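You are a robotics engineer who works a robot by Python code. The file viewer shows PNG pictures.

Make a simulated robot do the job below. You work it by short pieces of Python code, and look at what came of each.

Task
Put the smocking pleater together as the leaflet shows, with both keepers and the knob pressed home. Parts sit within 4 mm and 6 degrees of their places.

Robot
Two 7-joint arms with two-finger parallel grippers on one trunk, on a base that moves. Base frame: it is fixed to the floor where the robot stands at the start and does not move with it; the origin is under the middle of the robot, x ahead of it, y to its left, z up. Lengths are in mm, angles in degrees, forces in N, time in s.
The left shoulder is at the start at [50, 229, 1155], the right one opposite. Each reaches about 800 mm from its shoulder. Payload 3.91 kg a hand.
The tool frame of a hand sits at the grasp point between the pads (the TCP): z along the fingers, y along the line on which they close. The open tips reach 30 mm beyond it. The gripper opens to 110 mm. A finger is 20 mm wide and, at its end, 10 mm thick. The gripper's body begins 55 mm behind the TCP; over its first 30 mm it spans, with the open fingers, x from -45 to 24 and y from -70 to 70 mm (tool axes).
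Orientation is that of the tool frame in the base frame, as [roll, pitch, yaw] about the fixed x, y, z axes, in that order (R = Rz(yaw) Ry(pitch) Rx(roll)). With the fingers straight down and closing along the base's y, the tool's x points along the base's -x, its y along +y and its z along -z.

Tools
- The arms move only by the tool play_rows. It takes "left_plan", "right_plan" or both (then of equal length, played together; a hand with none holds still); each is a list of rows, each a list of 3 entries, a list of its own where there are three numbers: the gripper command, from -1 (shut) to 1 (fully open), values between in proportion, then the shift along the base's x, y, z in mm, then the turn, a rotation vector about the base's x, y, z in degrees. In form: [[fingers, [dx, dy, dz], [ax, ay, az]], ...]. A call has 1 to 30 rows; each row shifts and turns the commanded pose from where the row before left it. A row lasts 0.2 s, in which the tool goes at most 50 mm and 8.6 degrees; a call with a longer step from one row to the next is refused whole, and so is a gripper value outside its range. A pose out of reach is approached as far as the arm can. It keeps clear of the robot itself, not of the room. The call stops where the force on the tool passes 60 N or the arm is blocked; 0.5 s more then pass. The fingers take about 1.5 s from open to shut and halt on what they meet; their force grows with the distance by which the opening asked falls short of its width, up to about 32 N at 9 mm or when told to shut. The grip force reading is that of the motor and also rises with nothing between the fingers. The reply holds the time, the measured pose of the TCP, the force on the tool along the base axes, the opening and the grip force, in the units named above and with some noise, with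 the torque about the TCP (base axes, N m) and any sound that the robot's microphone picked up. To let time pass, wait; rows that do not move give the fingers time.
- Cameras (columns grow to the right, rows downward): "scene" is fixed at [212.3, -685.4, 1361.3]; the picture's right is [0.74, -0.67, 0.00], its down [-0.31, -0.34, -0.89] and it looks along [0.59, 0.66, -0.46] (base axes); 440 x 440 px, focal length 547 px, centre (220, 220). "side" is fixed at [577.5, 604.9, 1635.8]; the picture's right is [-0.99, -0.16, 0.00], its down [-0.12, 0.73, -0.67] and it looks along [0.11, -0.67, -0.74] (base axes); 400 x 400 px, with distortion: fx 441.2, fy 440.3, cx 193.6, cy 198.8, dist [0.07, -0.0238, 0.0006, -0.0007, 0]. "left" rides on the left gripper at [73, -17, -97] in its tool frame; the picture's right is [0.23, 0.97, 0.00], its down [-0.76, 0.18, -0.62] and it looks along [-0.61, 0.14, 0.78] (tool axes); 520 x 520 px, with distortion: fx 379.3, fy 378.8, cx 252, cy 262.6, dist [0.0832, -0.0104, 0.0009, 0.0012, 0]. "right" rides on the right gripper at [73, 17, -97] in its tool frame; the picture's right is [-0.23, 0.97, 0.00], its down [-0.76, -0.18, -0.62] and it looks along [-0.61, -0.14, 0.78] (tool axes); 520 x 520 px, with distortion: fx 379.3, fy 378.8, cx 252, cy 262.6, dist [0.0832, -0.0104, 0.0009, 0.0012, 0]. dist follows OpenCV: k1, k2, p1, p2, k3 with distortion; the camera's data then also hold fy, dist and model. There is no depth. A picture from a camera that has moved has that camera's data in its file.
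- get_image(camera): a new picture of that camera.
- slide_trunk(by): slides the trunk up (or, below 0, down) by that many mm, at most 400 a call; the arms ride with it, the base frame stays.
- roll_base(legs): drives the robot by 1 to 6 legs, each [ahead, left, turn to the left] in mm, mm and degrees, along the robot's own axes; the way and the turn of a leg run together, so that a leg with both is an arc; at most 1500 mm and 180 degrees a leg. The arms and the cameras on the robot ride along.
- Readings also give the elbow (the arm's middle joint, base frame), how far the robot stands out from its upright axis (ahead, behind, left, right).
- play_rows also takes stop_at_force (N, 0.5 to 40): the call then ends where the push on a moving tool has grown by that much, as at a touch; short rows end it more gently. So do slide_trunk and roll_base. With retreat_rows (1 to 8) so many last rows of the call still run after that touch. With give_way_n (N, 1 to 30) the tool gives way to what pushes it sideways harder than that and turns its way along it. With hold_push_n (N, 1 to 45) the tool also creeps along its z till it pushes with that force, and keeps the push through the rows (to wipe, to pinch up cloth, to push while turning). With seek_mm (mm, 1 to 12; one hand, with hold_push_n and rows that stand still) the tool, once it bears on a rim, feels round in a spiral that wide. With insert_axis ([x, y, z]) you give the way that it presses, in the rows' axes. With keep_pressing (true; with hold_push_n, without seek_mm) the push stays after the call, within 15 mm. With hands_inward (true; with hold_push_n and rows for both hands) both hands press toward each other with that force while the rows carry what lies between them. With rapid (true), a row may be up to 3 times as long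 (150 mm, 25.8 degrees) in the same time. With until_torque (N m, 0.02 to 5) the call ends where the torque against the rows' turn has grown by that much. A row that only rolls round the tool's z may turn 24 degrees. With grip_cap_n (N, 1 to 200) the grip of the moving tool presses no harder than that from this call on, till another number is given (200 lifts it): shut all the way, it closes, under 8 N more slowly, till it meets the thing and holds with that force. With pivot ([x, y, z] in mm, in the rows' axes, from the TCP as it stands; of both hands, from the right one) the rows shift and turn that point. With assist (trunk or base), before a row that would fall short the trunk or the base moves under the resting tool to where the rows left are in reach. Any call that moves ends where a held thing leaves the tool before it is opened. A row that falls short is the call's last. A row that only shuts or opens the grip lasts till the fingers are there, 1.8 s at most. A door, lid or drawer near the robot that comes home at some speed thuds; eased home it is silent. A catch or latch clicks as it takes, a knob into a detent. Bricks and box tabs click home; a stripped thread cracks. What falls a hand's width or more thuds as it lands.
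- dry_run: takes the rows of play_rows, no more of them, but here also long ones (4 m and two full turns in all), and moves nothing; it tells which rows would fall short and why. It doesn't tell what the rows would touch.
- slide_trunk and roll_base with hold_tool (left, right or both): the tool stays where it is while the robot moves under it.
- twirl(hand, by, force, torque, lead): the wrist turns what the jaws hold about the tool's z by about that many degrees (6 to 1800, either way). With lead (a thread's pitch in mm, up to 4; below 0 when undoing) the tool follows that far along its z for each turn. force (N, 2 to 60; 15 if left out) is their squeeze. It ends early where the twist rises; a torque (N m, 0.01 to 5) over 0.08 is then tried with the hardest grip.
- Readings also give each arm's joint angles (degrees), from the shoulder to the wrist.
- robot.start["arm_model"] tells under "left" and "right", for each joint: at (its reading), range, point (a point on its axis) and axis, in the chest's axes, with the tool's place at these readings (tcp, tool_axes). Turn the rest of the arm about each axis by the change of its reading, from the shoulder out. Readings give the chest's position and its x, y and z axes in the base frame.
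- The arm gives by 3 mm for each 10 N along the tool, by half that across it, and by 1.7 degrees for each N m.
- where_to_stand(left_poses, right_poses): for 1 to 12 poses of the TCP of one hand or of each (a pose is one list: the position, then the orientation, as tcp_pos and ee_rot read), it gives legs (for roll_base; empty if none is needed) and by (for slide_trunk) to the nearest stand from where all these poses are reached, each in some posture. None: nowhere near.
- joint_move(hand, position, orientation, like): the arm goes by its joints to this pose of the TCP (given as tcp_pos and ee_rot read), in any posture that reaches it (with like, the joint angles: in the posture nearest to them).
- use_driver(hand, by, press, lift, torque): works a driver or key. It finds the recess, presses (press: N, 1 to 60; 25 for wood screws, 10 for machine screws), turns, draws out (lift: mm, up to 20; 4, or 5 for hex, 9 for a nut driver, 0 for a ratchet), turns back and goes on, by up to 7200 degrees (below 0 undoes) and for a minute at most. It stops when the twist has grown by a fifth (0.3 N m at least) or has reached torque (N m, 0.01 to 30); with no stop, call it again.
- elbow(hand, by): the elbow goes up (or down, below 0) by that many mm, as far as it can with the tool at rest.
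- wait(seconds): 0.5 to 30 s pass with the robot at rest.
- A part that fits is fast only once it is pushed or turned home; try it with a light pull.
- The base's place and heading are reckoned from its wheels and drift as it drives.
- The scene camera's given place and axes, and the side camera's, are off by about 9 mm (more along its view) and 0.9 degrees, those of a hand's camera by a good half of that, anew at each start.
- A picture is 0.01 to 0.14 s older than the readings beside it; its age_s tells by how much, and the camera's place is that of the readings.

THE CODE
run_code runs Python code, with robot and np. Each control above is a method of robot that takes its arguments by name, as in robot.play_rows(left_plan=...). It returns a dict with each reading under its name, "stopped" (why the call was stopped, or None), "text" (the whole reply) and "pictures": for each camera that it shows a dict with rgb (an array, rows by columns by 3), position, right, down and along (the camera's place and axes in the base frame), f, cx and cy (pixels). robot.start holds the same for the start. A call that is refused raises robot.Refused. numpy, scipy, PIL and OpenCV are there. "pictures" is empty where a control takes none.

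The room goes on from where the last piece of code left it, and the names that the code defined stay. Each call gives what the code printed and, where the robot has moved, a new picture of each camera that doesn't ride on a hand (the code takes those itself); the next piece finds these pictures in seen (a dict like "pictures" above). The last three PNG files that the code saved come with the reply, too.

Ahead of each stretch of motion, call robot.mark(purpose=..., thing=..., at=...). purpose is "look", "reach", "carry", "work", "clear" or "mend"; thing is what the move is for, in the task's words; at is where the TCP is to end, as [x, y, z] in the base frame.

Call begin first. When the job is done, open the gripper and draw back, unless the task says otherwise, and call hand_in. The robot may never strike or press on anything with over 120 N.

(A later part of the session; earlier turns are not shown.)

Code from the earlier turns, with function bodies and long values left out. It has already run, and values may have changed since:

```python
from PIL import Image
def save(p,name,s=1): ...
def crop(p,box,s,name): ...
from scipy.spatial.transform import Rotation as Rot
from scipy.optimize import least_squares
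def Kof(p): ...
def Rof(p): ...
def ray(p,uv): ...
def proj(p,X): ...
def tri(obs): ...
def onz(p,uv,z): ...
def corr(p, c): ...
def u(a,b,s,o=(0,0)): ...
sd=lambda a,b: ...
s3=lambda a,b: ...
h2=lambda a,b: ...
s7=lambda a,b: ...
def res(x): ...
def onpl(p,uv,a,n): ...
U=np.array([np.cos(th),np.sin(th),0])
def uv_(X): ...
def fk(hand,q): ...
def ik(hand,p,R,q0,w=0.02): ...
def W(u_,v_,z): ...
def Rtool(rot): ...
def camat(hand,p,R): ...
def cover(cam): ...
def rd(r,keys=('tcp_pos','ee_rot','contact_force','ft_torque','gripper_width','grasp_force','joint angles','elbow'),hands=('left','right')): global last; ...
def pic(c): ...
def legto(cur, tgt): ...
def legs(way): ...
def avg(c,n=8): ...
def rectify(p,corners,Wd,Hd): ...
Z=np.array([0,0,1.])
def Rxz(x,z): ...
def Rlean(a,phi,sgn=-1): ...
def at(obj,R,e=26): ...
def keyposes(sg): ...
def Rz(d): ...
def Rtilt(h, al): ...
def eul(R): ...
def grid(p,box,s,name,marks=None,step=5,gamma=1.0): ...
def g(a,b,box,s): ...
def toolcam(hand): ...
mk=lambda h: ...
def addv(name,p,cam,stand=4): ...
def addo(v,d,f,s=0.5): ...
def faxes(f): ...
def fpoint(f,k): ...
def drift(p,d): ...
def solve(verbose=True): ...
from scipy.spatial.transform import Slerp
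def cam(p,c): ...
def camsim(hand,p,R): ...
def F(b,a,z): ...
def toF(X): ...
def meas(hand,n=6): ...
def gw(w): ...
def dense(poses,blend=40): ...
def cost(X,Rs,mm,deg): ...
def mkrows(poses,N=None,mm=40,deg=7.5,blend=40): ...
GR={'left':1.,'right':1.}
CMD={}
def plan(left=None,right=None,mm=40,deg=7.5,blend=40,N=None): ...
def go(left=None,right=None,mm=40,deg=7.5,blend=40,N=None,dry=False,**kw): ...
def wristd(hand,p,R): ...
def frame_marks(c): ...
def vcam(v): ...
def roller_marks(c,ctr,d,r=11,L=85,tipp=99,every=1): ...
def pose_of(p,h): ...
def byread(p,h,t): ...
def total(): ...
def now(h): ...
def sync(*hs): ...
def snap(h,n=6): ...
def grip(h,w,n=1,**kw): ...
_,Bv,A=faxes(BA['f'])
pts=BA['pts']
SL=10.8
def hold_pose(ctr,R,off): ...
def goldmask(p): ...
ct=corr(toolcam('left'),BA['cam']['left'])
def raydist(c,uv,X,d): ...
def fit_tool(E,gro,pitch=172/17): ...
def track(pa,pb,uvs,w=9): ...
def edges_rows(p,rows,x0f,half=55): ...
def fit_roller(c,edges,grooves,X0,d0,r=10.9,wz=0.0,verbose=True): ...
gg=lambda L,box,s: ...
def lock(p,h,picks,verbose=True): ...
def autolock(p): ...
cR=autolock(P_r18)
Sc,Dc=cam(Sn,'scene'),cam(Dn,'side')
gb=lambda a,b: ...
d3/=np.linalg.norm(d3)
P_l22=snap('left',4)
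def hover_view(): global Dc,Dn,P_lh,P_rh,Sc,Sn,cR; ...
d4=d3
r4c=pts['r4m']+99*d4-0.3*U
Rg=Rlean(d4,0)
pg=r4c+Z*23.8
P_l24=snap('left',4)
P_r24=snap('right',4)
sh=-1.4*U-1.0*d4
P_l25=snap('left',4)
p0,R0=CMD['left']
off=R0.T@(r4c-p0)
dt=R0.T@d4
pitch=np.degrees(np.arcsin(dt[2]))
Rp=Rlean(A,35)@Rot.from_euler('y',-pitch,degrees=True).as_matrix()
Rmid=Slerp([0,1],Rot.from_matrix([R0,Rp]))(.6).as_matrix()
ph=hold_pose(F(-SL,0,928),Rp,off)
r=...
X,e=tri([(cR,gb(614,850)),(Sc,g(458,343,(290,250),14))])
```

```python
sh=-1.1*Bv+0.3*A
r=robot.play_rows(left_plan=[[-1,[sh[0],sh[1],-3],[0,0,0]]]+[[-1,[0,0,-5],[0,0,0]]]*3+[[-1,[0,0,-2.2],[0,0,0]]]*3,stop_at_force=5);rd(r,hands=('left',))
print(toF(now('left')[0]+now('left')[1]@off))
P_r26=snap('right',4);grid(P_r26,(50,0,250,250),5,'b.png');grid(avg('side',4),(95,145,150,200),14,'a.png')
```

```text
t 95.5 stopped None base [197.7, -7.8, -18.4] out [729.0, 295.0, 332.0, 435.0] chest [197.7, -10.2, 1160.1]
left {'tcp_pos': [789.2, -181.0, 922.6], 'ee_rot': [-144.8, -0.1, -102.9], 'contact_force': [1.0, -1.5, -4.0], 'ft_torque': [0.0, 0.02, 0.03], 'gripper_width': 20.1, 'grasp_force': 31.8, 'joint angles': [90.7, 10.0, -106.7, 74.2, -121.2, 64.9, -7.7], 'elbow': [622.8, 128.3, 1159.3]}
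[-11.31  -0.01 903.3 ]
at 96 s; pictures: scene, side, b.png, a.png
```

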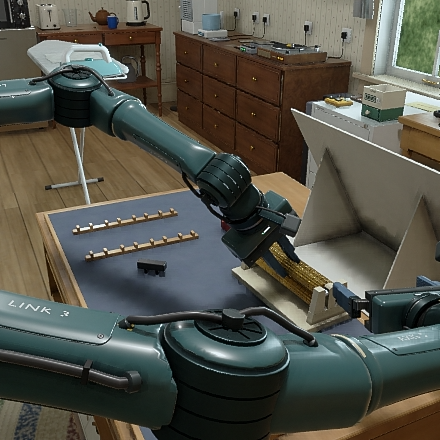

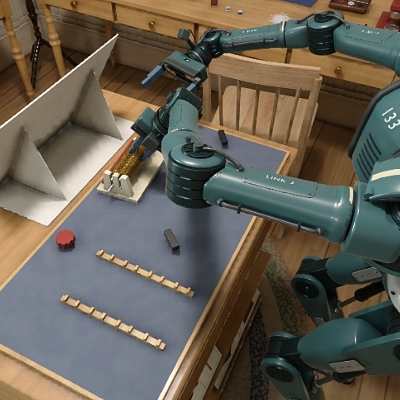

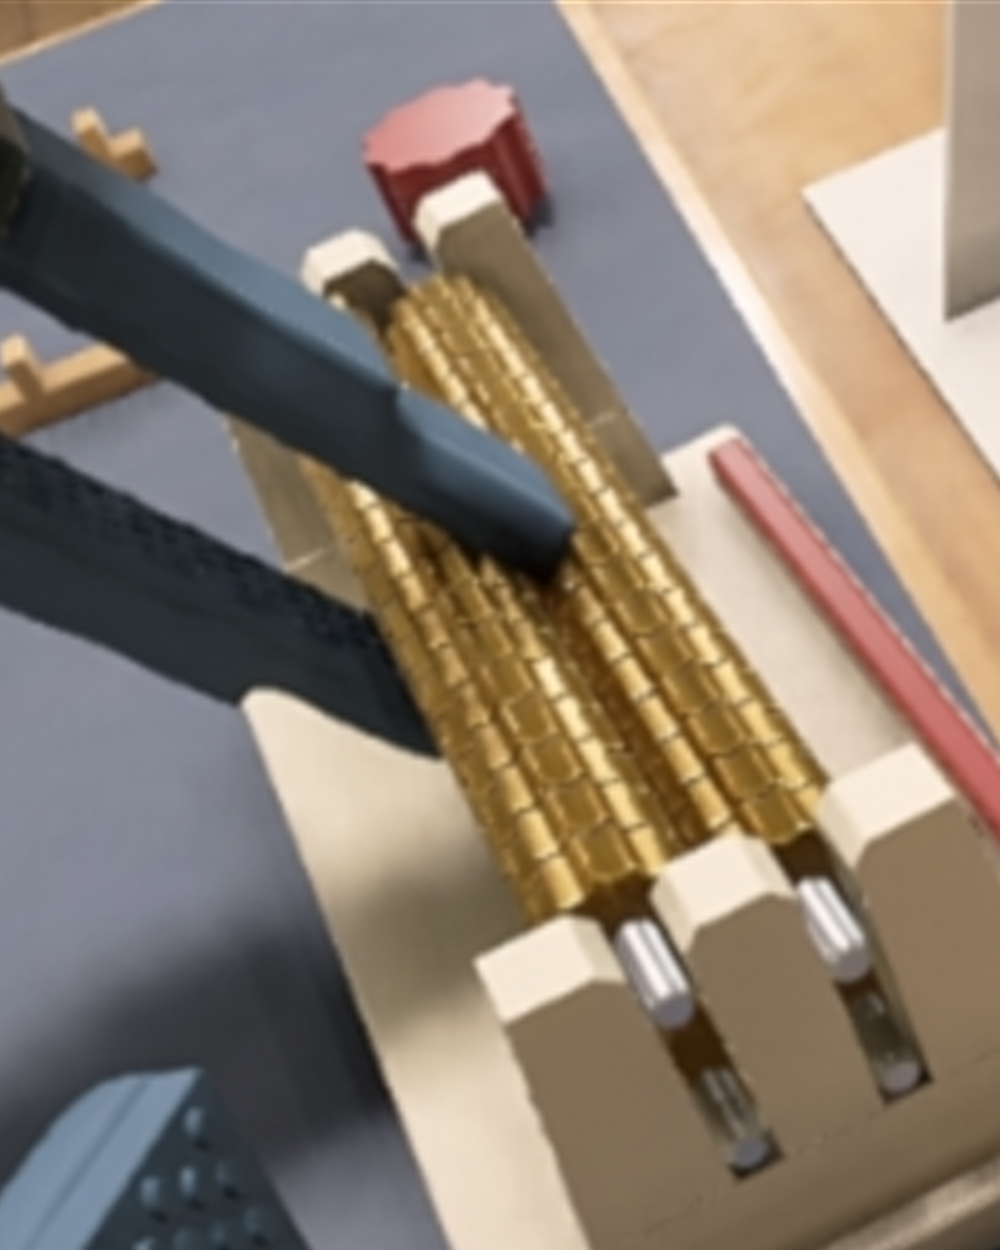

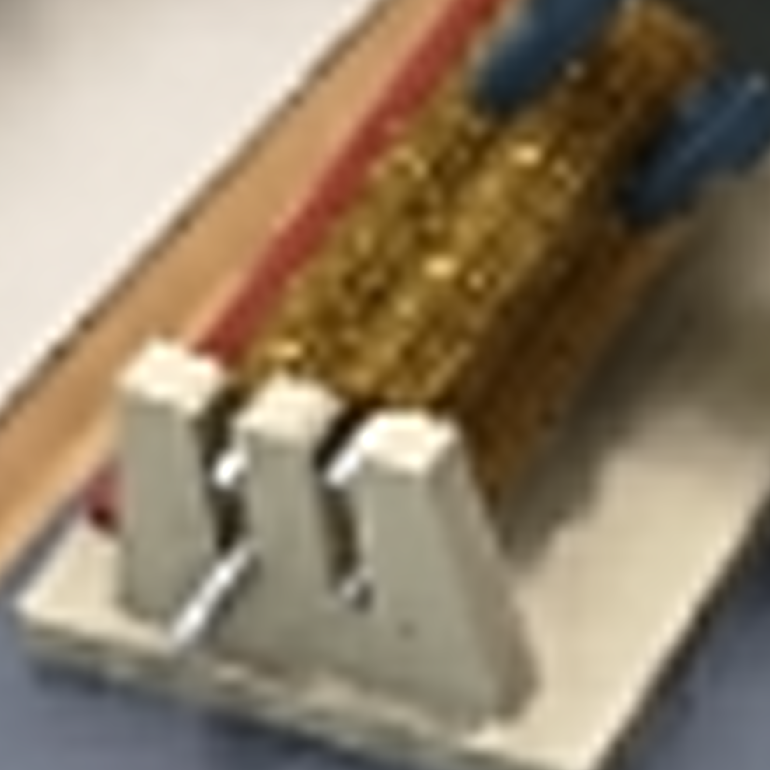

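```python
robot.mark(purpose='clear',thing='third plain roller',at=(now('left')[0]-now('left')[1][:,2]*60).round().tolist())
r=grip('left',33)
sync('left');p0,R0=CMD['left']
kL=pts['kL'].copy();ang=np.radians(126.8);kd=np.array([np.cos(ang),np.sin(ang),0]);vd=np.cross(kd,Z)
Rg=Rlean(vd,0);pg=kL+Z*(30-11)
robot.mark(purpose='reach',thing='left keeper',at=pg.round().tolist())
Rm=Slerp([0,1],Rot.from_matrix([R0,Rg]))(.12).as_matrix()
r=go(left=[(p0-R0[:,2]*22,R0,gw(34)),(p0-R0[:,2]*60+Z*10+A*10,Rm,gw(42)),(pg+Z*52-vd*8,Rg,gw(72))],mm=34,blend=25)
P_l27=snap('left',5);P_r27=snap('right',5)
grid(P_l27,(130,60,380,310),5,'a.png',[proj(cam(P_l27,'left'),kL)],gamma=.7);grid(P_r27,(20,0,320,300),4,'b.png')
```

```text
t 96.1 stopped None base [197.7, -7.8, -18.4] out [729.0, 295.0, 332.0, 435.0] chest [197.3, -10.1, 1160.2]
left {'tcp_pos': [789.3, -181.1, 922.9], 'ee_rot': [-144.6, -0.2, -102.9], 'contact_force': [0.3, 0.0, -0.2], 'ft_torque': [0.01, 0.0, -0.03], 'gripper_width': 32.9, 'grasp_force': 0.1, 'joint angles': [90.7, 9.9, -106.7, 74.1, -121.2, 64.9, -7.8], 'elbow': [621.4, 127.0, 1157.4]}
t 99.1 stopped None base [197.8, -7.8, -18.4] out [729.0, 295.0, 500.0, 435.0] chest [200.1, -9.7, 1162.0]
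left {'tcp_pos': [678.3, 24.9, 933.7], 'ee_rot': [179.9, -0.1, -143.1], 'contact_force': [-0.1, 0.4, 0.0], 'ft_torque': [0.03, 0.0, 0.0], 'gripper_width': 72.2, 'grasp_force': 0.1, 'joint angles': [97.2, 44.5, -106.1, 106.0, -87.9, 78.1, -64.0], 'elbow': [603.2, 312.8, 1184.8]}
left off target [-0.4 -1.1  1. ] [0.02 0.14 0.1 ]
at 99 s; pictures: scene, side, a.png, b.png
```

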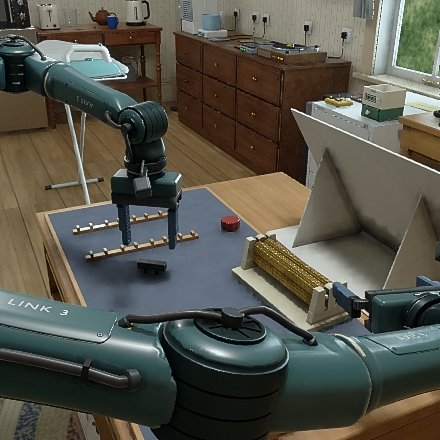

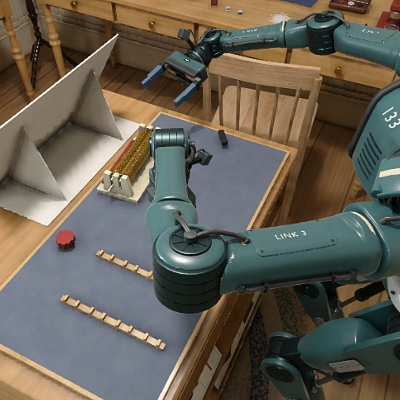

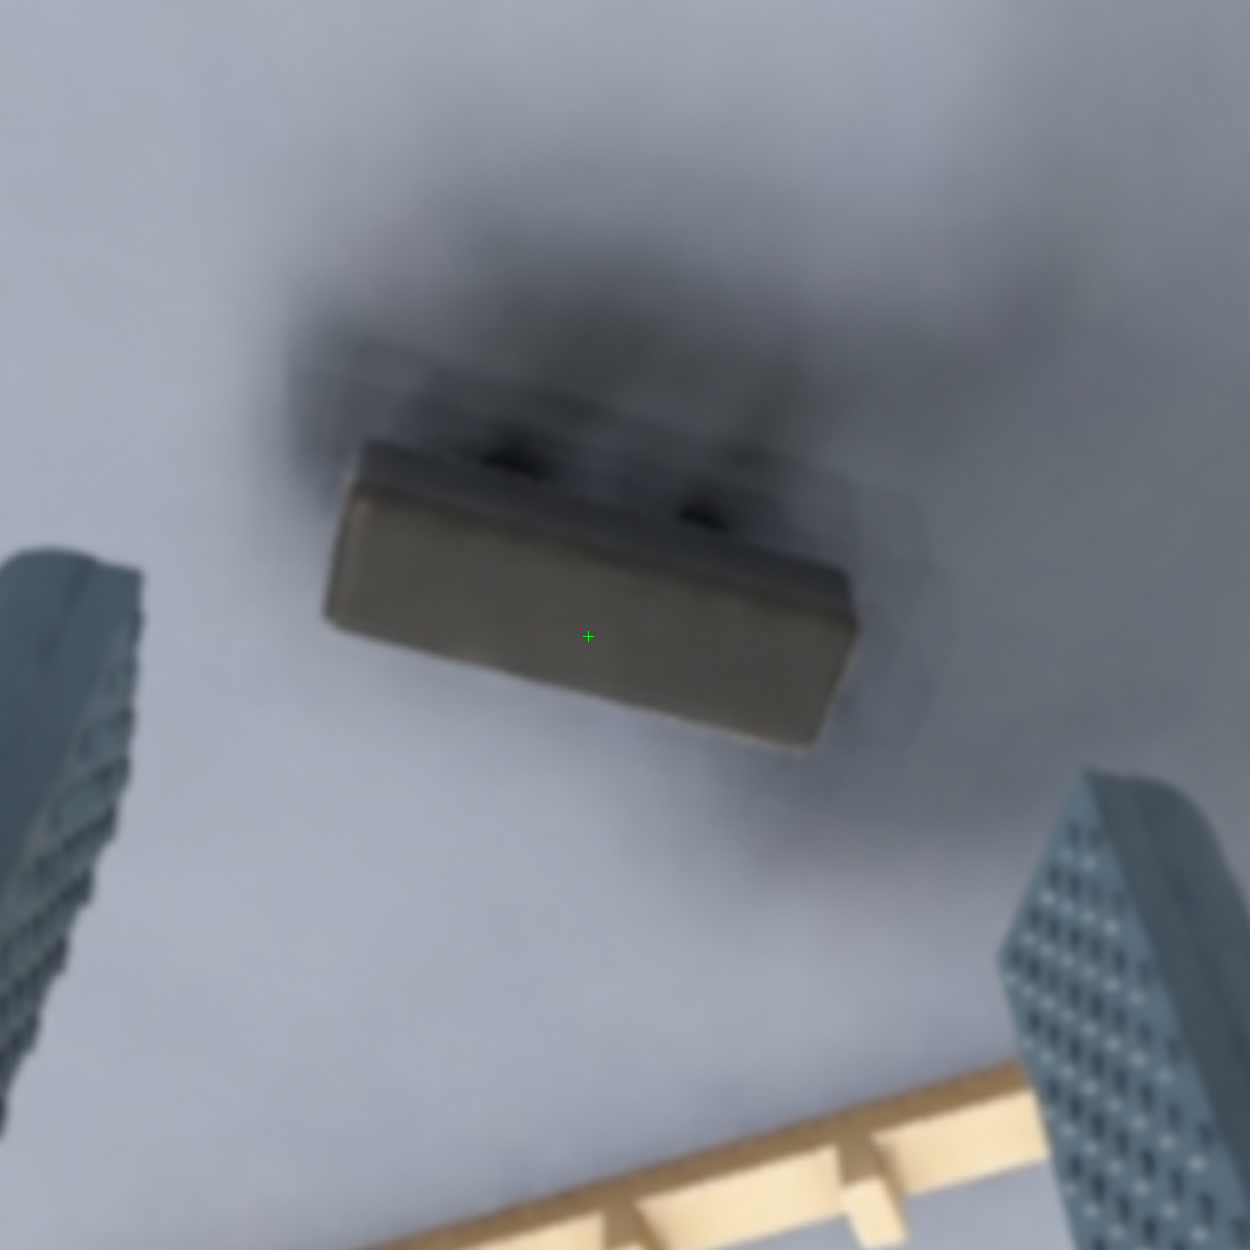

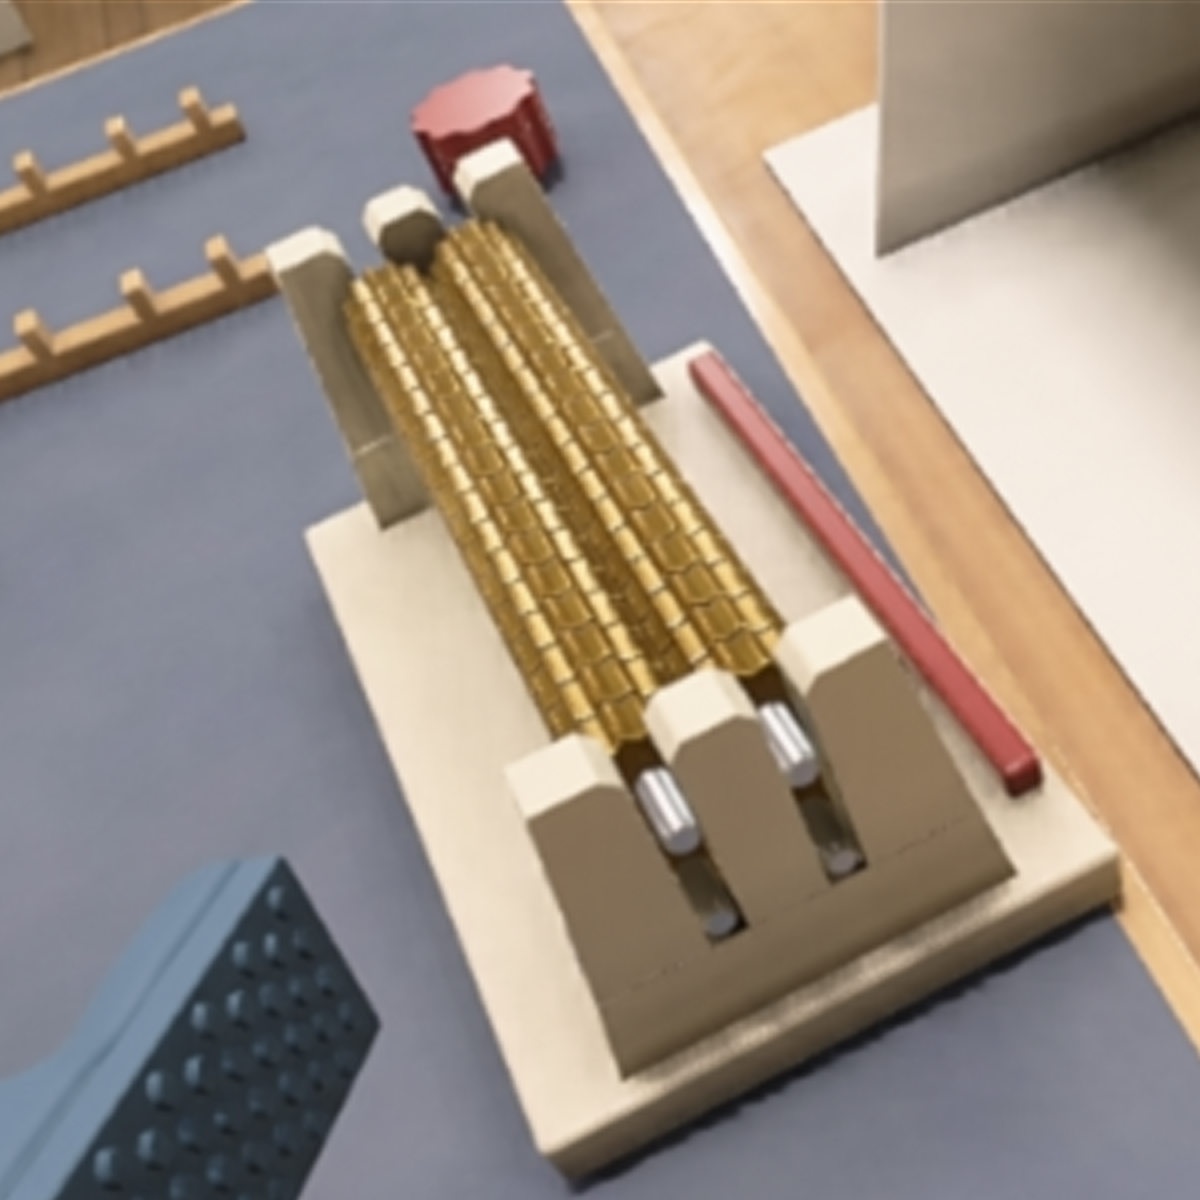

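```python
c=cam(P_l27,'left');gk=lambda a,b:g(a,b,(130,60),5)
for zt in (860,862):
    T=np.array([onz(c,gk(*px),zt) for px in [(350,482),(861,622),(812,753),(321,620)]])
    dd=(T[0]+T[3]-T[1]-T[2])/2;ww=(T[2]+T[3]-T[0]-T[1])/2
    print(zt,T.mean(0),np.linalg.norm(dd),np.linalg.norm(ww),np.degrees(np.arctan2(dd[1],dd[0])),np.degrees(np.arctan2(ww[1],ww[0])))
    n=ww/np.linalg.norm(ww)
    for px in [(368,438),(846,570)]: X=onpl(c,gk(*px),T[0],n);print('  lower edge',X[2],(X-T.mean(0))@dd/np.linalg.norm(dd))
    for px in [(513,462),(702,517)]: X=onpl(c,gk(*px),T[0]+2*n,n);print('  prong',X[2],(X-T.mean(0))@dd/np.linalg.norm(dd))
```

```text
860 [684.55  30.63 860.  ] 51.70816472437758 15.068613197443419 -56.588464959143245 34.686627042381595
  lower edge 848.8597809105178 25.289747495802825
  lower edge 850.511493748674 -24.61693152874875
  prong 840.3501842492286 10.402619695470833
  prong 841.6900708486182 -10.172427061642308
862 [683.88  29.87 862.  ] 51.10834838899897 14.893816810924822 -56.58846495914324 34.686627042381716
  lower edge 850.989007801961 24.996385630293965
  lower edge 852.6215607193011 -24.33137434959629
  prong 842.5210857107272 10.278239754168363
  prong 843.8458274897812 -10.064245988695008
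at 99 s; pictures: none, as the robot has not moved
```

```python
ang=np.radians(123.7);kd=np.array([np.cos(ang),np.sin(ang),0]);vd=np.cross(kd,Z);Rg=Rlean(vd,0)
kL=np.array([684.3,30.3,861]);pg=kL+Z*21;sync('left')
r=go(left=[(pg+Z*22,Rg,gw(68)),(pg,Rg,gw(66))],mm=18,blend=12)
P_l28=snap('left',4)
r=grip('left',None)
P_l29=snap('left',5)
Image.fromarray(np.hstack([grid(p,(130,140,390,340),3.5,None,gamma=.6) for p in (P_l28,P_l29)])).save('a.png')
```

```text
t 100.4 stopped None base [197.7, -7.8, -18.4] out [729.0, 295.0, 500.0, 434.0] chest [200.0, -9.6, 1162.0]
left {'tcp_pos': [683.8, 31.5, 880.0], 'ee_rot': [-179.9, 0.2, -146.3], 'contact_force': [-0.8, 0.6, 0.7], 'ft_torque': [-0.04, 0.03, 0.02], 'gripper_width': 66.1, 'grasp_force': 0.0, 'joint angles': [91.3, 44.0, -108.5, 103.5, -93.6, 72.7, -67.7], 'elbow': [610.6, 308.3, 1159.1]}
left off target [-0.5  1.2 -2. ] [ 0.03 -0.22 -0.  ]
t 101.4 stopped None base [197.8, -7.8, -18.4] out [729.0, 295.0, 500.0, 434.0] chest [200.1, -9.7, 1162.0]
left {'tcp_pos': [683.6, 32.1, 881.0], 'ee_rot': [-179.9, 0.2, -146.3], 'contact_force': [-0.4, 0.0, -0.2], 'ft_torque': [0.04, 0.0, 0.03], 'gripper_width': 50.9, 'grasp_force': 31.5, 'joint angles': [91.3, 44.1, -108.4, 103.6, -93.5, 72.8, -67.7], 'elbow': [603.0, 308.0, 1158.9]}
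at 101 s; pictures: scene, side, a.png
```

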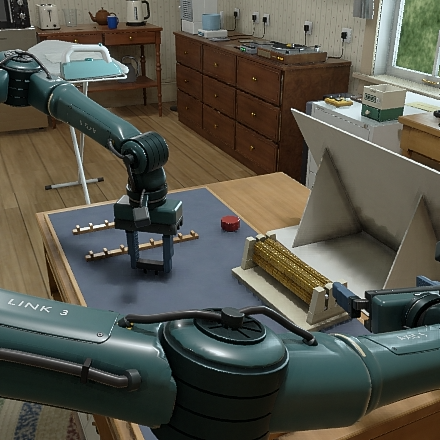

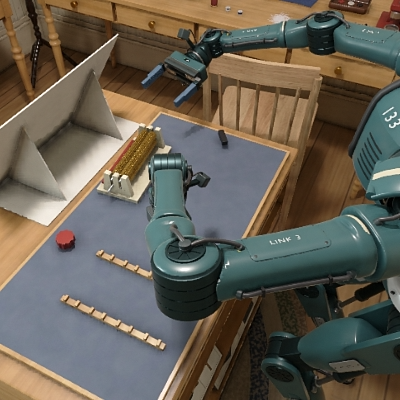

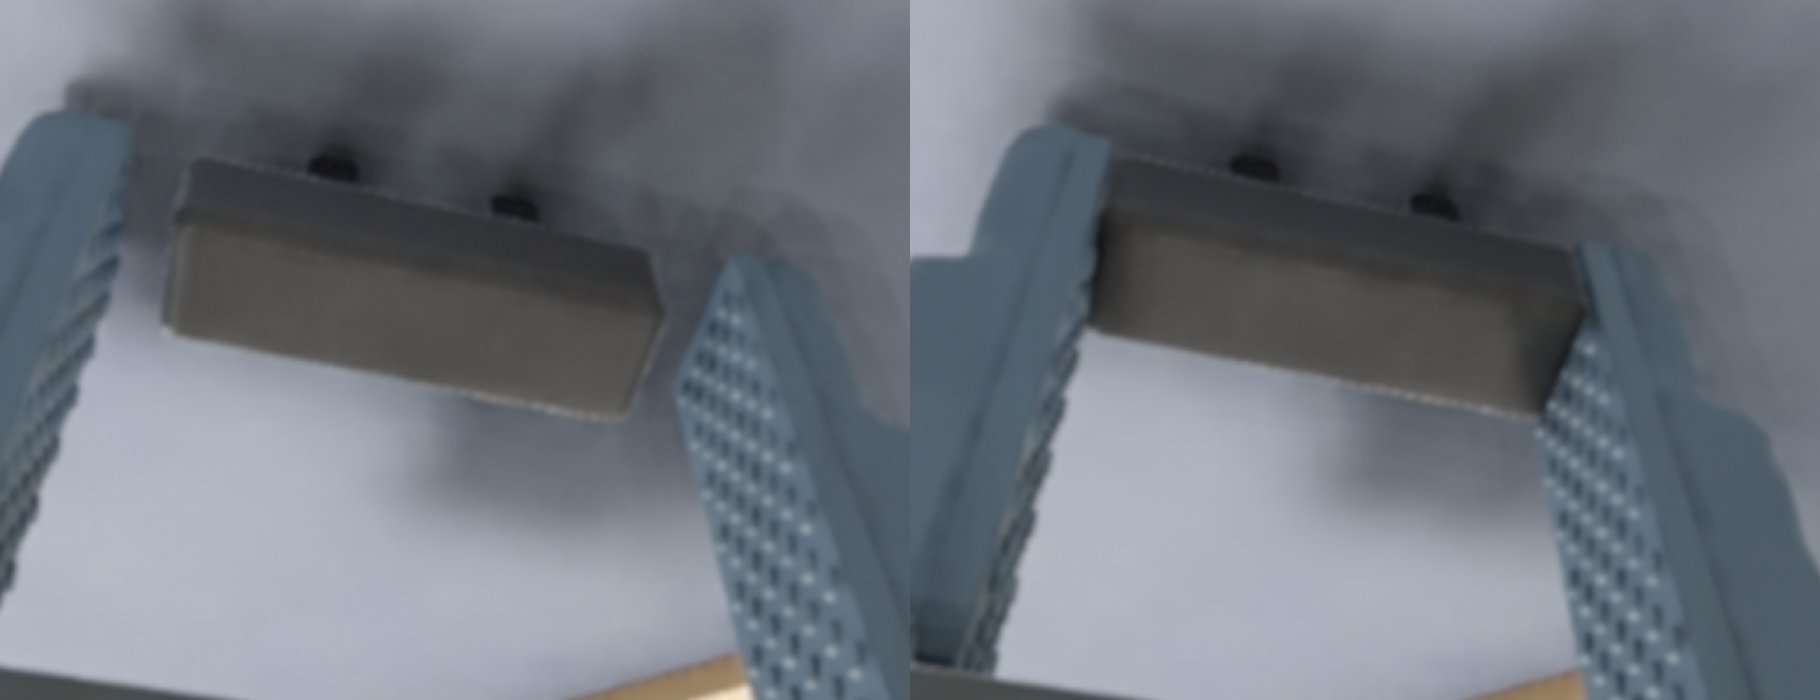

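```python
gk=lambda a,b:g(a,b,(130,140),3.5)
def fitbox(c,obs,x0,R0,L=52.,Wd=15.,H=12.,fixdims=False):
    # obs: list of ((sx,sy,sz),uv): sx along the length, sy across, sz 0 top / 1 underside ; R0 columns: length, width, up
    def f(x):
        R=Rot.from_rotvec([0,0,x[3]]).as_matrix()
        X=[x[:3]+R0@R@np.array([s[0]*L/2,s[1]*x[4]/2,-s[2]*x[5]]) for s,_ in obs]
        return np.r_[(proj(c,X)-[uv for _,uv in obs]).ravel(),(x[4]-Wd)*(5 if fixdims else .3),(x[5]-H)*(5 if fixdims else .3)]
    s=least_squares(f,np.r_[x0,0,Wd,H]);print('box',s.x[:3],'yaw',np.degrees(s.x[3]).round(2),'W,H',s.x[4:],'rms',np.sqrt(np.mean(f(s.x)**2)).round(2));return s.x
Rk=np.array([[0,1,0],[1,0,0],[0,0,-1.]]).T
o=[((-1,1,0),gk(174,210)),((1,1,0),gk(667,312)),((1,-1,0),gk(628,422)),((-1,-1,0),gk(162,331)),((-1,1,1),gk(195,157)),((1,1,1),gk(648,251))]
xb=fitbox(ct,o,[0,0,20],Rk);print('world',P_l28['tcp']+P_l28['R']@xb[:3])
offk=np.array([xb[0],0,xb[2]+.7]);print(offk)
Rp=Rlean(A,0);ph=hold_pose(F(0,94,911.3+12+9+7),Rp,offk);print(wristd('left',ph,Rp),wristd('left',ph-Z*16,Rp))
sync('left');p0,R0=CMD['left']
way=[(p0+Z*50,R0,-1),(ph-Bv*35+A*20+Z*6,Rp,-1),(ph,Rp,-1)]
r=go(left=way,dry=True)
```

```text
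box [-0.82 -0.68 19.7 ] yaw -0.01 W,H [14.74 12.58] rms 0.63
world [684.96  31.44 860.31]
[-0.82  0.   20.4 ]
589.9271933722558 590.4775179975597
9 rows: every row is in reach
at 101 s; pictures: scene, side
```

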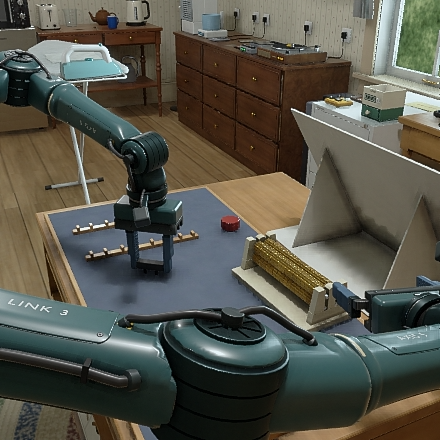

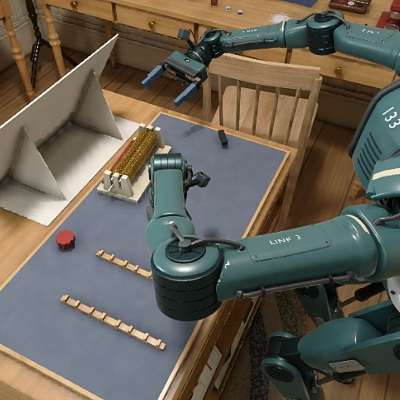

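```python
robot.mark(purpose='carry',thing='left keeper',at=(ph-Z*16).round().tolist())
r=go(left=way,mm=24,deg=6,blend=25)
P_l30=snap('left',5);P_r30=snap('right',5);cR=autolock(P_r30)
p,R=now('left');print(toF(p+R@offk))
cl=cam(P_l30,'left')
grid(P_l30,(130,100,390,340),5,'a.png',frame_marks(cl),gamma=.7);grid(P_r30,(40,0,180,110),9,'b.png',[proj(cR,[F(s*SL,94,z) for z in(905,940)]) for s in(-1,1)],gamma=.7)
```

```text
t 104.2 stopped None base [197.7, -7.8, -18.4] out [729.0, 295.0, 312.0, 434.0] chest [200.0, -9.6, 1162.0]
left {'tcp_pos': [834.0, -96.9, 960.7], 'ee_rot': [179.7, -0.2, -102.9], 'contact_force': [-0.4, -0.3, -0.4], 'ft_torque': [0.0, -0.01, -0.02], 'gripper_width': 50.9, 'grasp_force': 31.9, 'joint angles': [91.9, 6.7, -99.8, 35.7, -80.8, 86.2, -55.8], 'elbow': [619.2, 111.0, 1165.5]}
left off target [-0.7 -0.9  1. ] [-0.13  0.34 -0.05]
tracked 6 [0.01 0.04]
lock [-0.19 -0.04 -0.33 -0.02 -0.02  0.  ] rms px 0.69
[ -0.54  92.88 940.3 ]
at 104 s; pictures: scene, side, a.png, b.png
```

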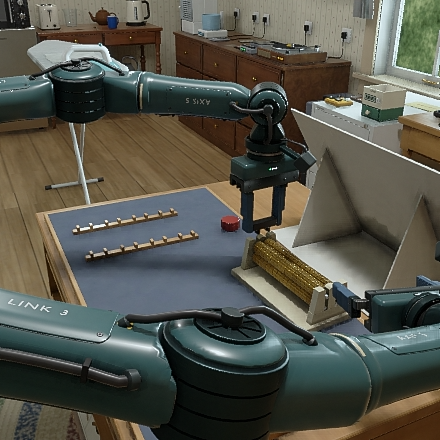

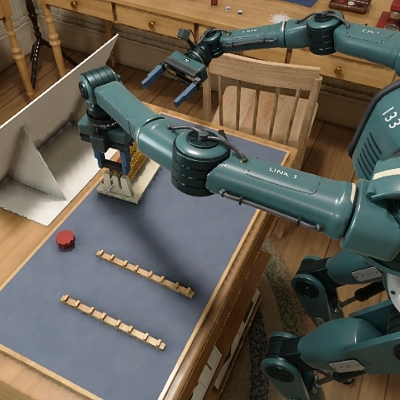

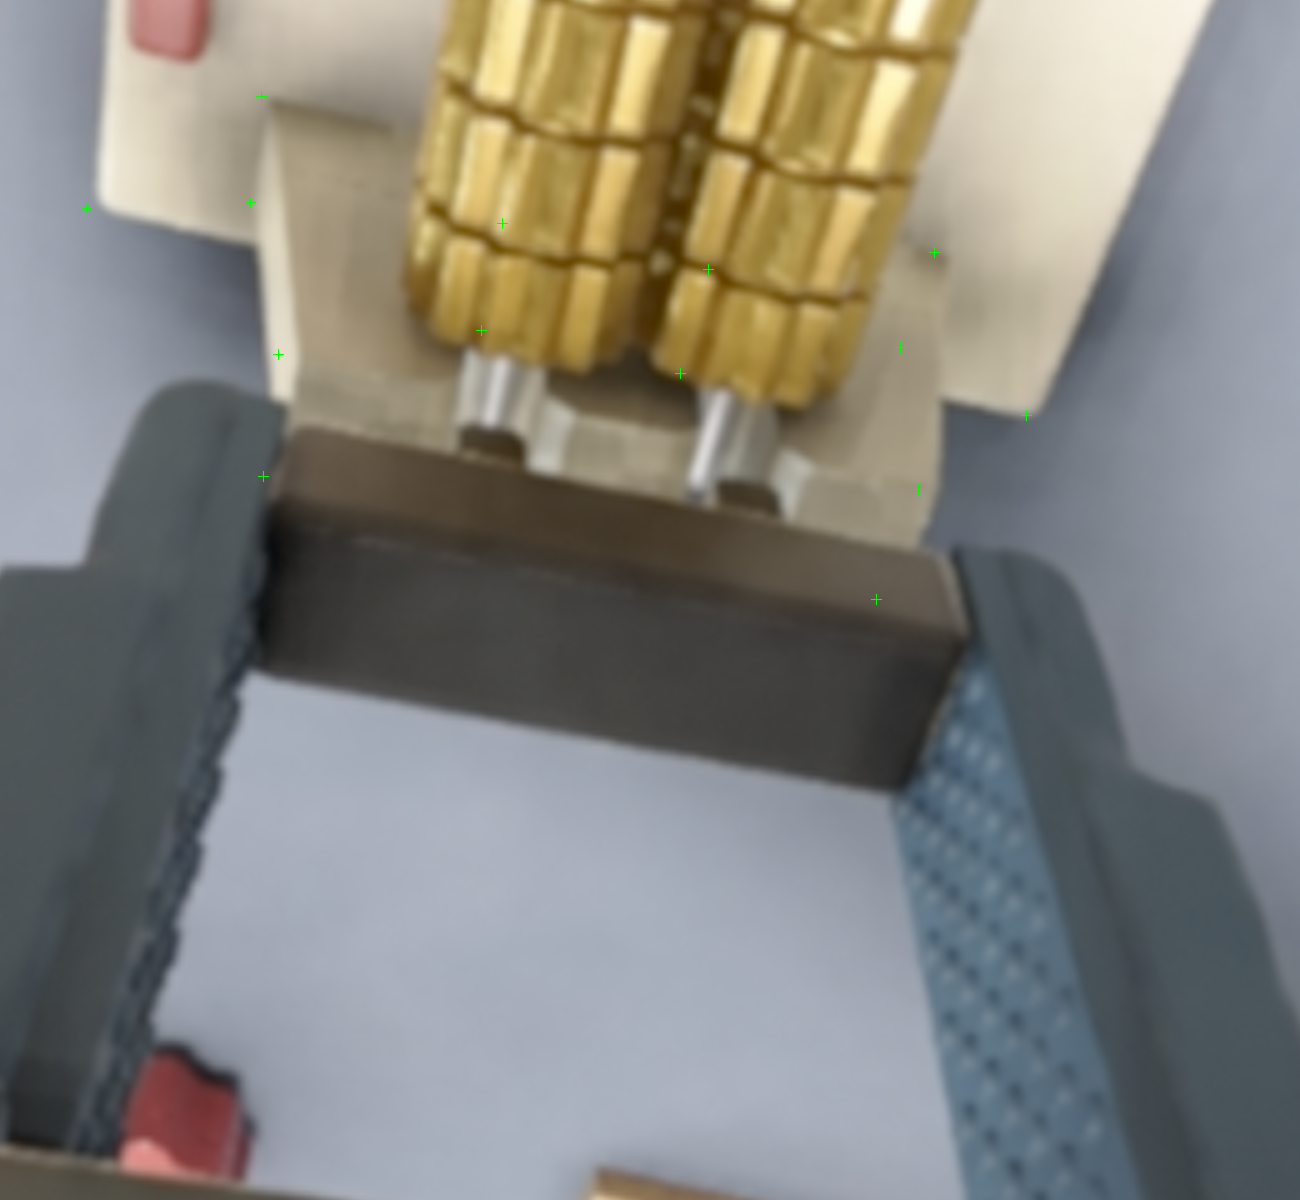

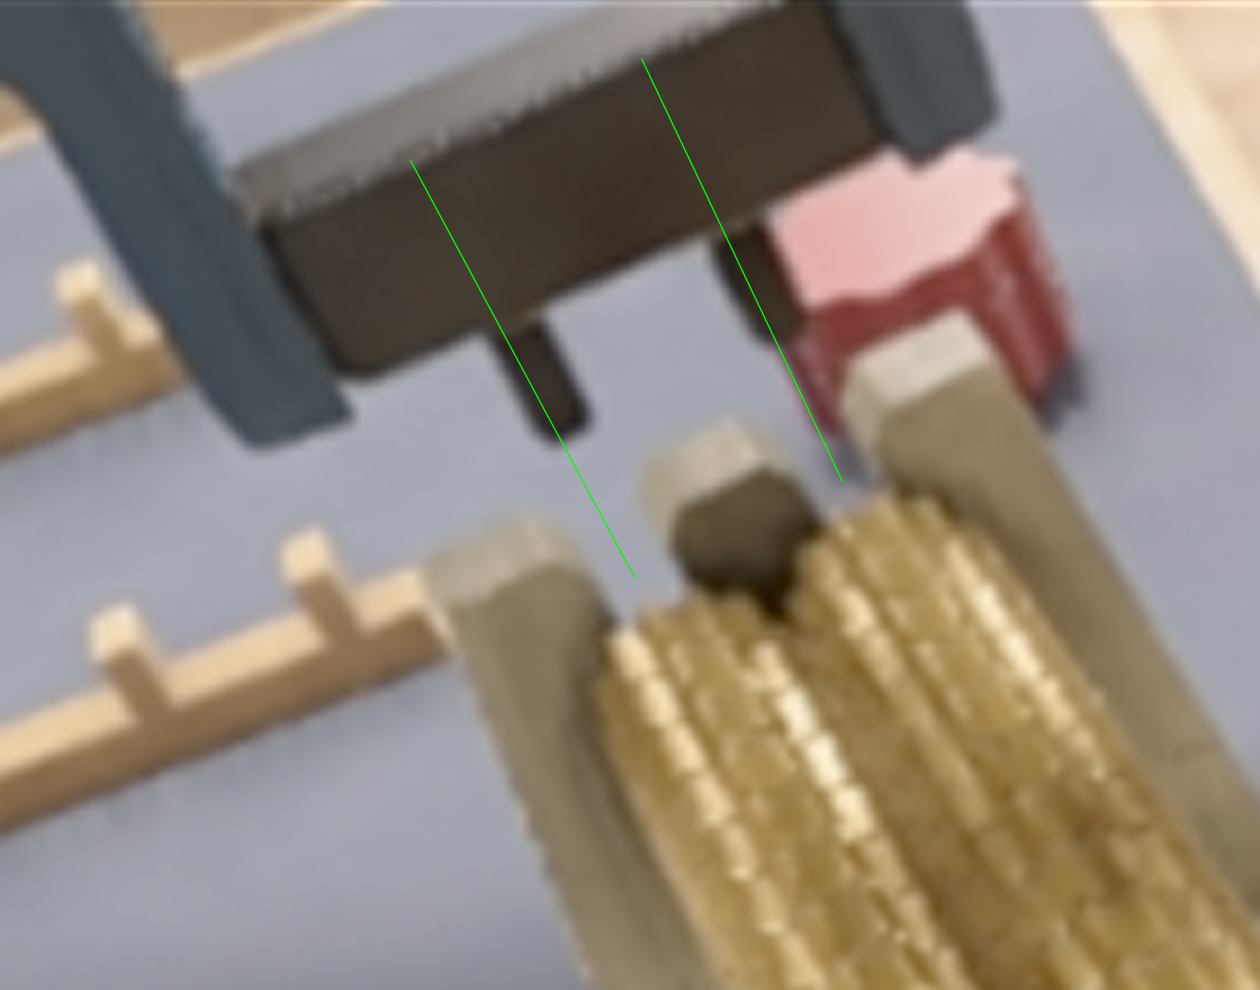

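```python
ga=lambda a,b:g(a,b,(130,100),5);gr_=lambda a,b:g(a,b,(40,0),9)
cl2=lock(P_l30,'left',[('pFL',ga(98,208)),('pNL',ga(1034,418)),('fFLi',ga(272,100)),('fNLi',ga(948,258)),('tFLi',ga(298,362)),('tNLi',ga(936,500))])
for nm,l,r_ in [('keeper low near',(948,556),(345,385)),('keeper low far',(291,425),(897,145)),('keeper top near',(966,636),(262,222)),('near finger tip',(957,548),(353,415)),('far finger tip',(286,402),(917,167)),('near peg',(750,487),(566,436)),('far peg',(494,432),(783,340))]:
    X,e=tri([(cl2,ga(*l)),(cR,gr_(*r_))]);print(nm,toF(X),e,'tool',R.T@(X-p))
print(toF(p))
```

```text
lock [-1.8  -1.02  0.18  0.11 -0.12  0.06] rms px 0.48
keeper low near [-24.61  83.28 931.06] [0.2, 0.2] tool [ 8.76 24.01 29.8 ]
keeper low far [ 26.77  83.98 930.35] [0.3, 0.3] tool [  8.01 -27.36  30.23]
keeper top near [-23.81  82.63 943.55] [0.1, 0.1] tool [ 9.46 23.28 17.3 ]
near finger tip [-25.53  83.52 928.91] [0.0, 0.0] tool [ 8.51 24.92 31.95]
far finger tip [ 27.5   83.13 928.61] [0.4, 0.4] tool [  8.86 -28.11  31.98]
near peg [-10.18  86.48 920.12] [0.0, 0.0] tool [ 5.51  9.53 40.65]
far peg [ 11.09  86.46 919.95] [0.1, 0.1] tool [  5.51 -11.74  40.71]
[ -0.43  92.12 960.7 ]
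at 104 s; pictures: none, as the robot has not moved
```

```python
sh=2.9*A-0.7*Bv
r=robot.play_rows(left_plan=[[-1,[sh[0],sh[1],-2],[0,0,0]],[-1,[0,0,-4],[0,0,0]]]+[[-1,[0,0,-2.5],[0,0,0]]]*7,stop_at_force=12);rd(r,hands=('left',))
p,R=now('left');print(toF(p))
P_l31=snap('left',5);P_r31=snap('right',5)
grid(P_l31,(130,100,390,340),4,'a.png',gamma=.7);grid(P_r31,(40,0,180,110),9,'b.png',gamma=.7)
```

```text
t 106.8 stopped stopped in row 9 (left hand): the force on the tool changed by as much as was asked; the commanded pose now lies on the row's line, as far along as the tool got base [197.8, -7.8, -18.4] out [729.0, 295.0, 315.0, 435.0] chest [199.7, -9.8, 1161.9]
left {'tcp_pos': [835.8, -93.7, 944.7], 'ee_rot': [179.8, -0.3, -103.0], 'contact_force': [-2.0, -1.3, 1.4], 'ft_torque': [-0.04, 0.02, -0.03], 'gripper_width': 50.9, 'grasp_force': 31.9, 'joint angles': [90.5, 7.4, -100.1, 36.4, -81.4, 84.5, -55.8], 'elbow': [618.7, 111.4, 1160.6]}
[  0.61  95.64 944.7 ]
at 107 s; pictures: scene, side, a.png, b.png
```

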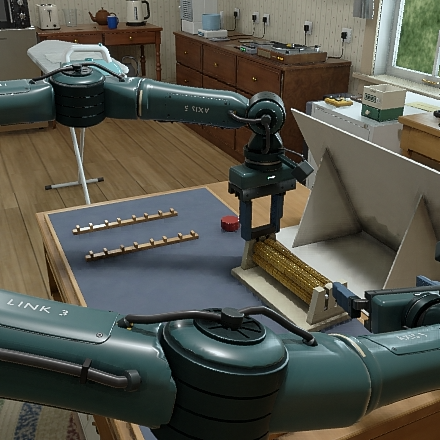

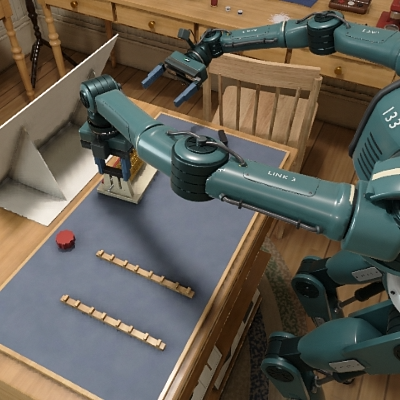

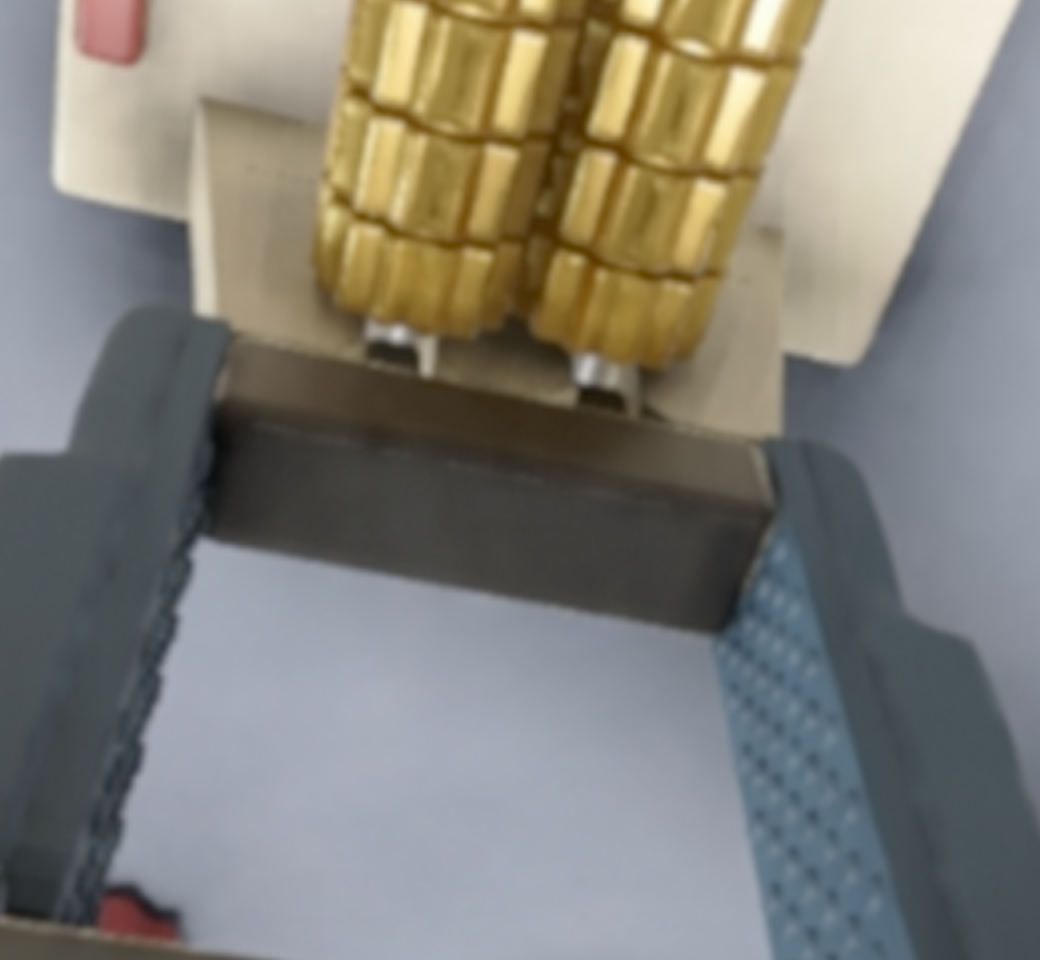

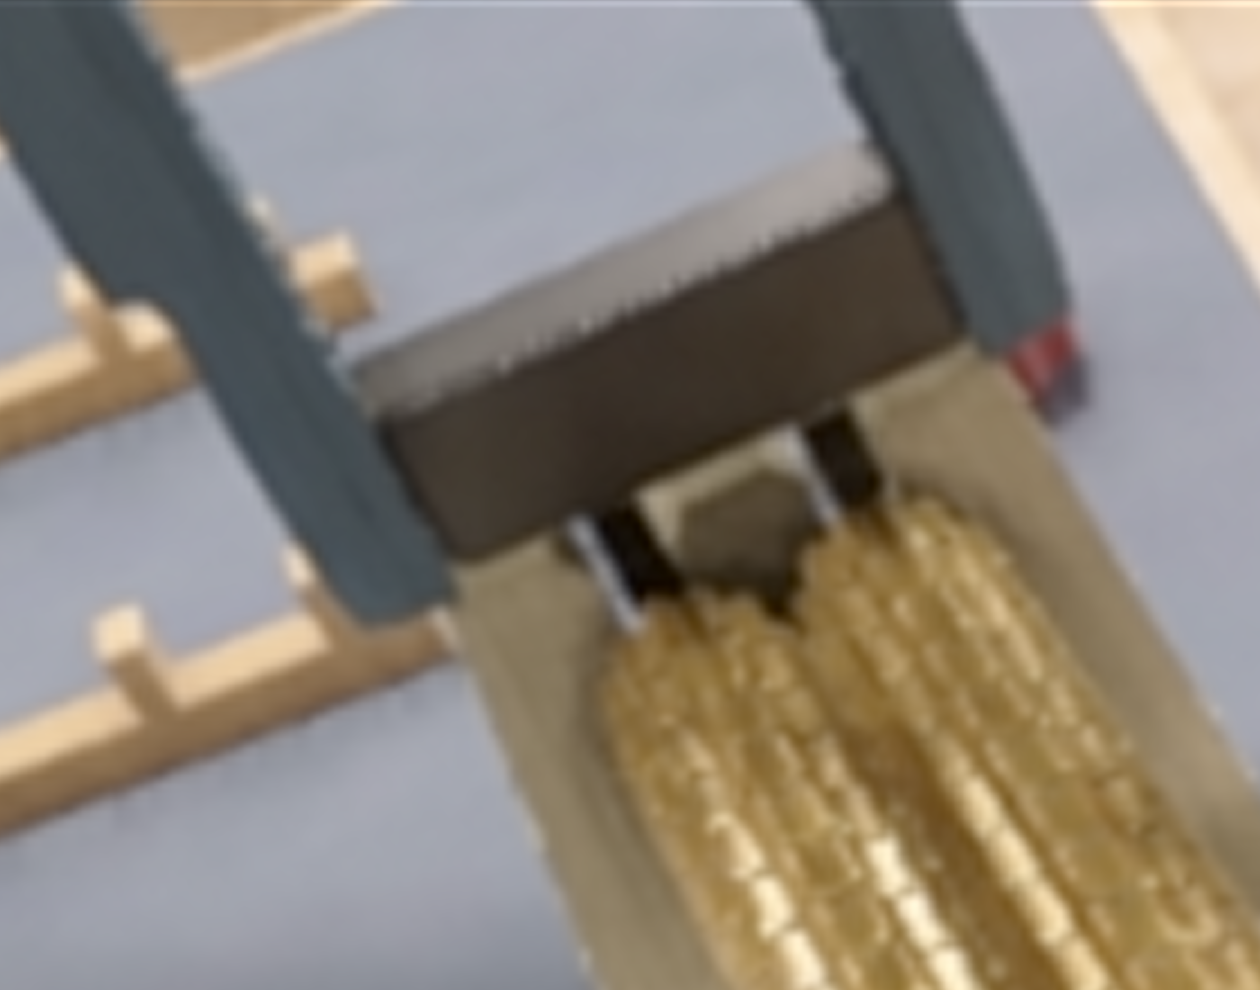

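```python
robot.mark(purpose='work',thing='left keeper',at=(now('left')[0]+Z*1).round().tolist())
sh=-1.3*Bv
r=robot.play_rows(left_plan=[[gw(57),[0,0,.5],[0,0,0]],[gw(57),[0,0,0],[0,0,0]],[gw(57),[sh[0],sh[1],4.5],[0,0,0]]]);rd(r,hands=('left',));GR['left']=gw(57)
P_l32=snap('left',4);P_r32=snap('right',4)
grid(P_l32,(130,100,390,340),4,'a.png',gamma=.7);grid(P_r32,(40,0,180,110),9,'b.png',gamma=.7)
```

```text
t 107.8 stopped None base [197.8, -7.8, -18.4] out [729.0, 295.0, 319.0, 434.0] chest [200.0, -9.6, 1162.0]
left {'tcp_pos': [834.3, -93.3, 947.2], 'ee_rot': [179.8, -0.2, -103.0], 'contact_force': [0.3, -0.6, 0.6], 'ft_torque': [0.0, 0.0, -0.01], 'gripper_width': 57.1, 'grasp_force': 0.1, 'joint angles': [90.9, 8.0, -100.1, 37.7, -81.4, 84.7, -55.2], 'elbow': [620.0, 117.5, 1161.5]}
at 108 s; pictures: scene, side, a.png, b.png
```

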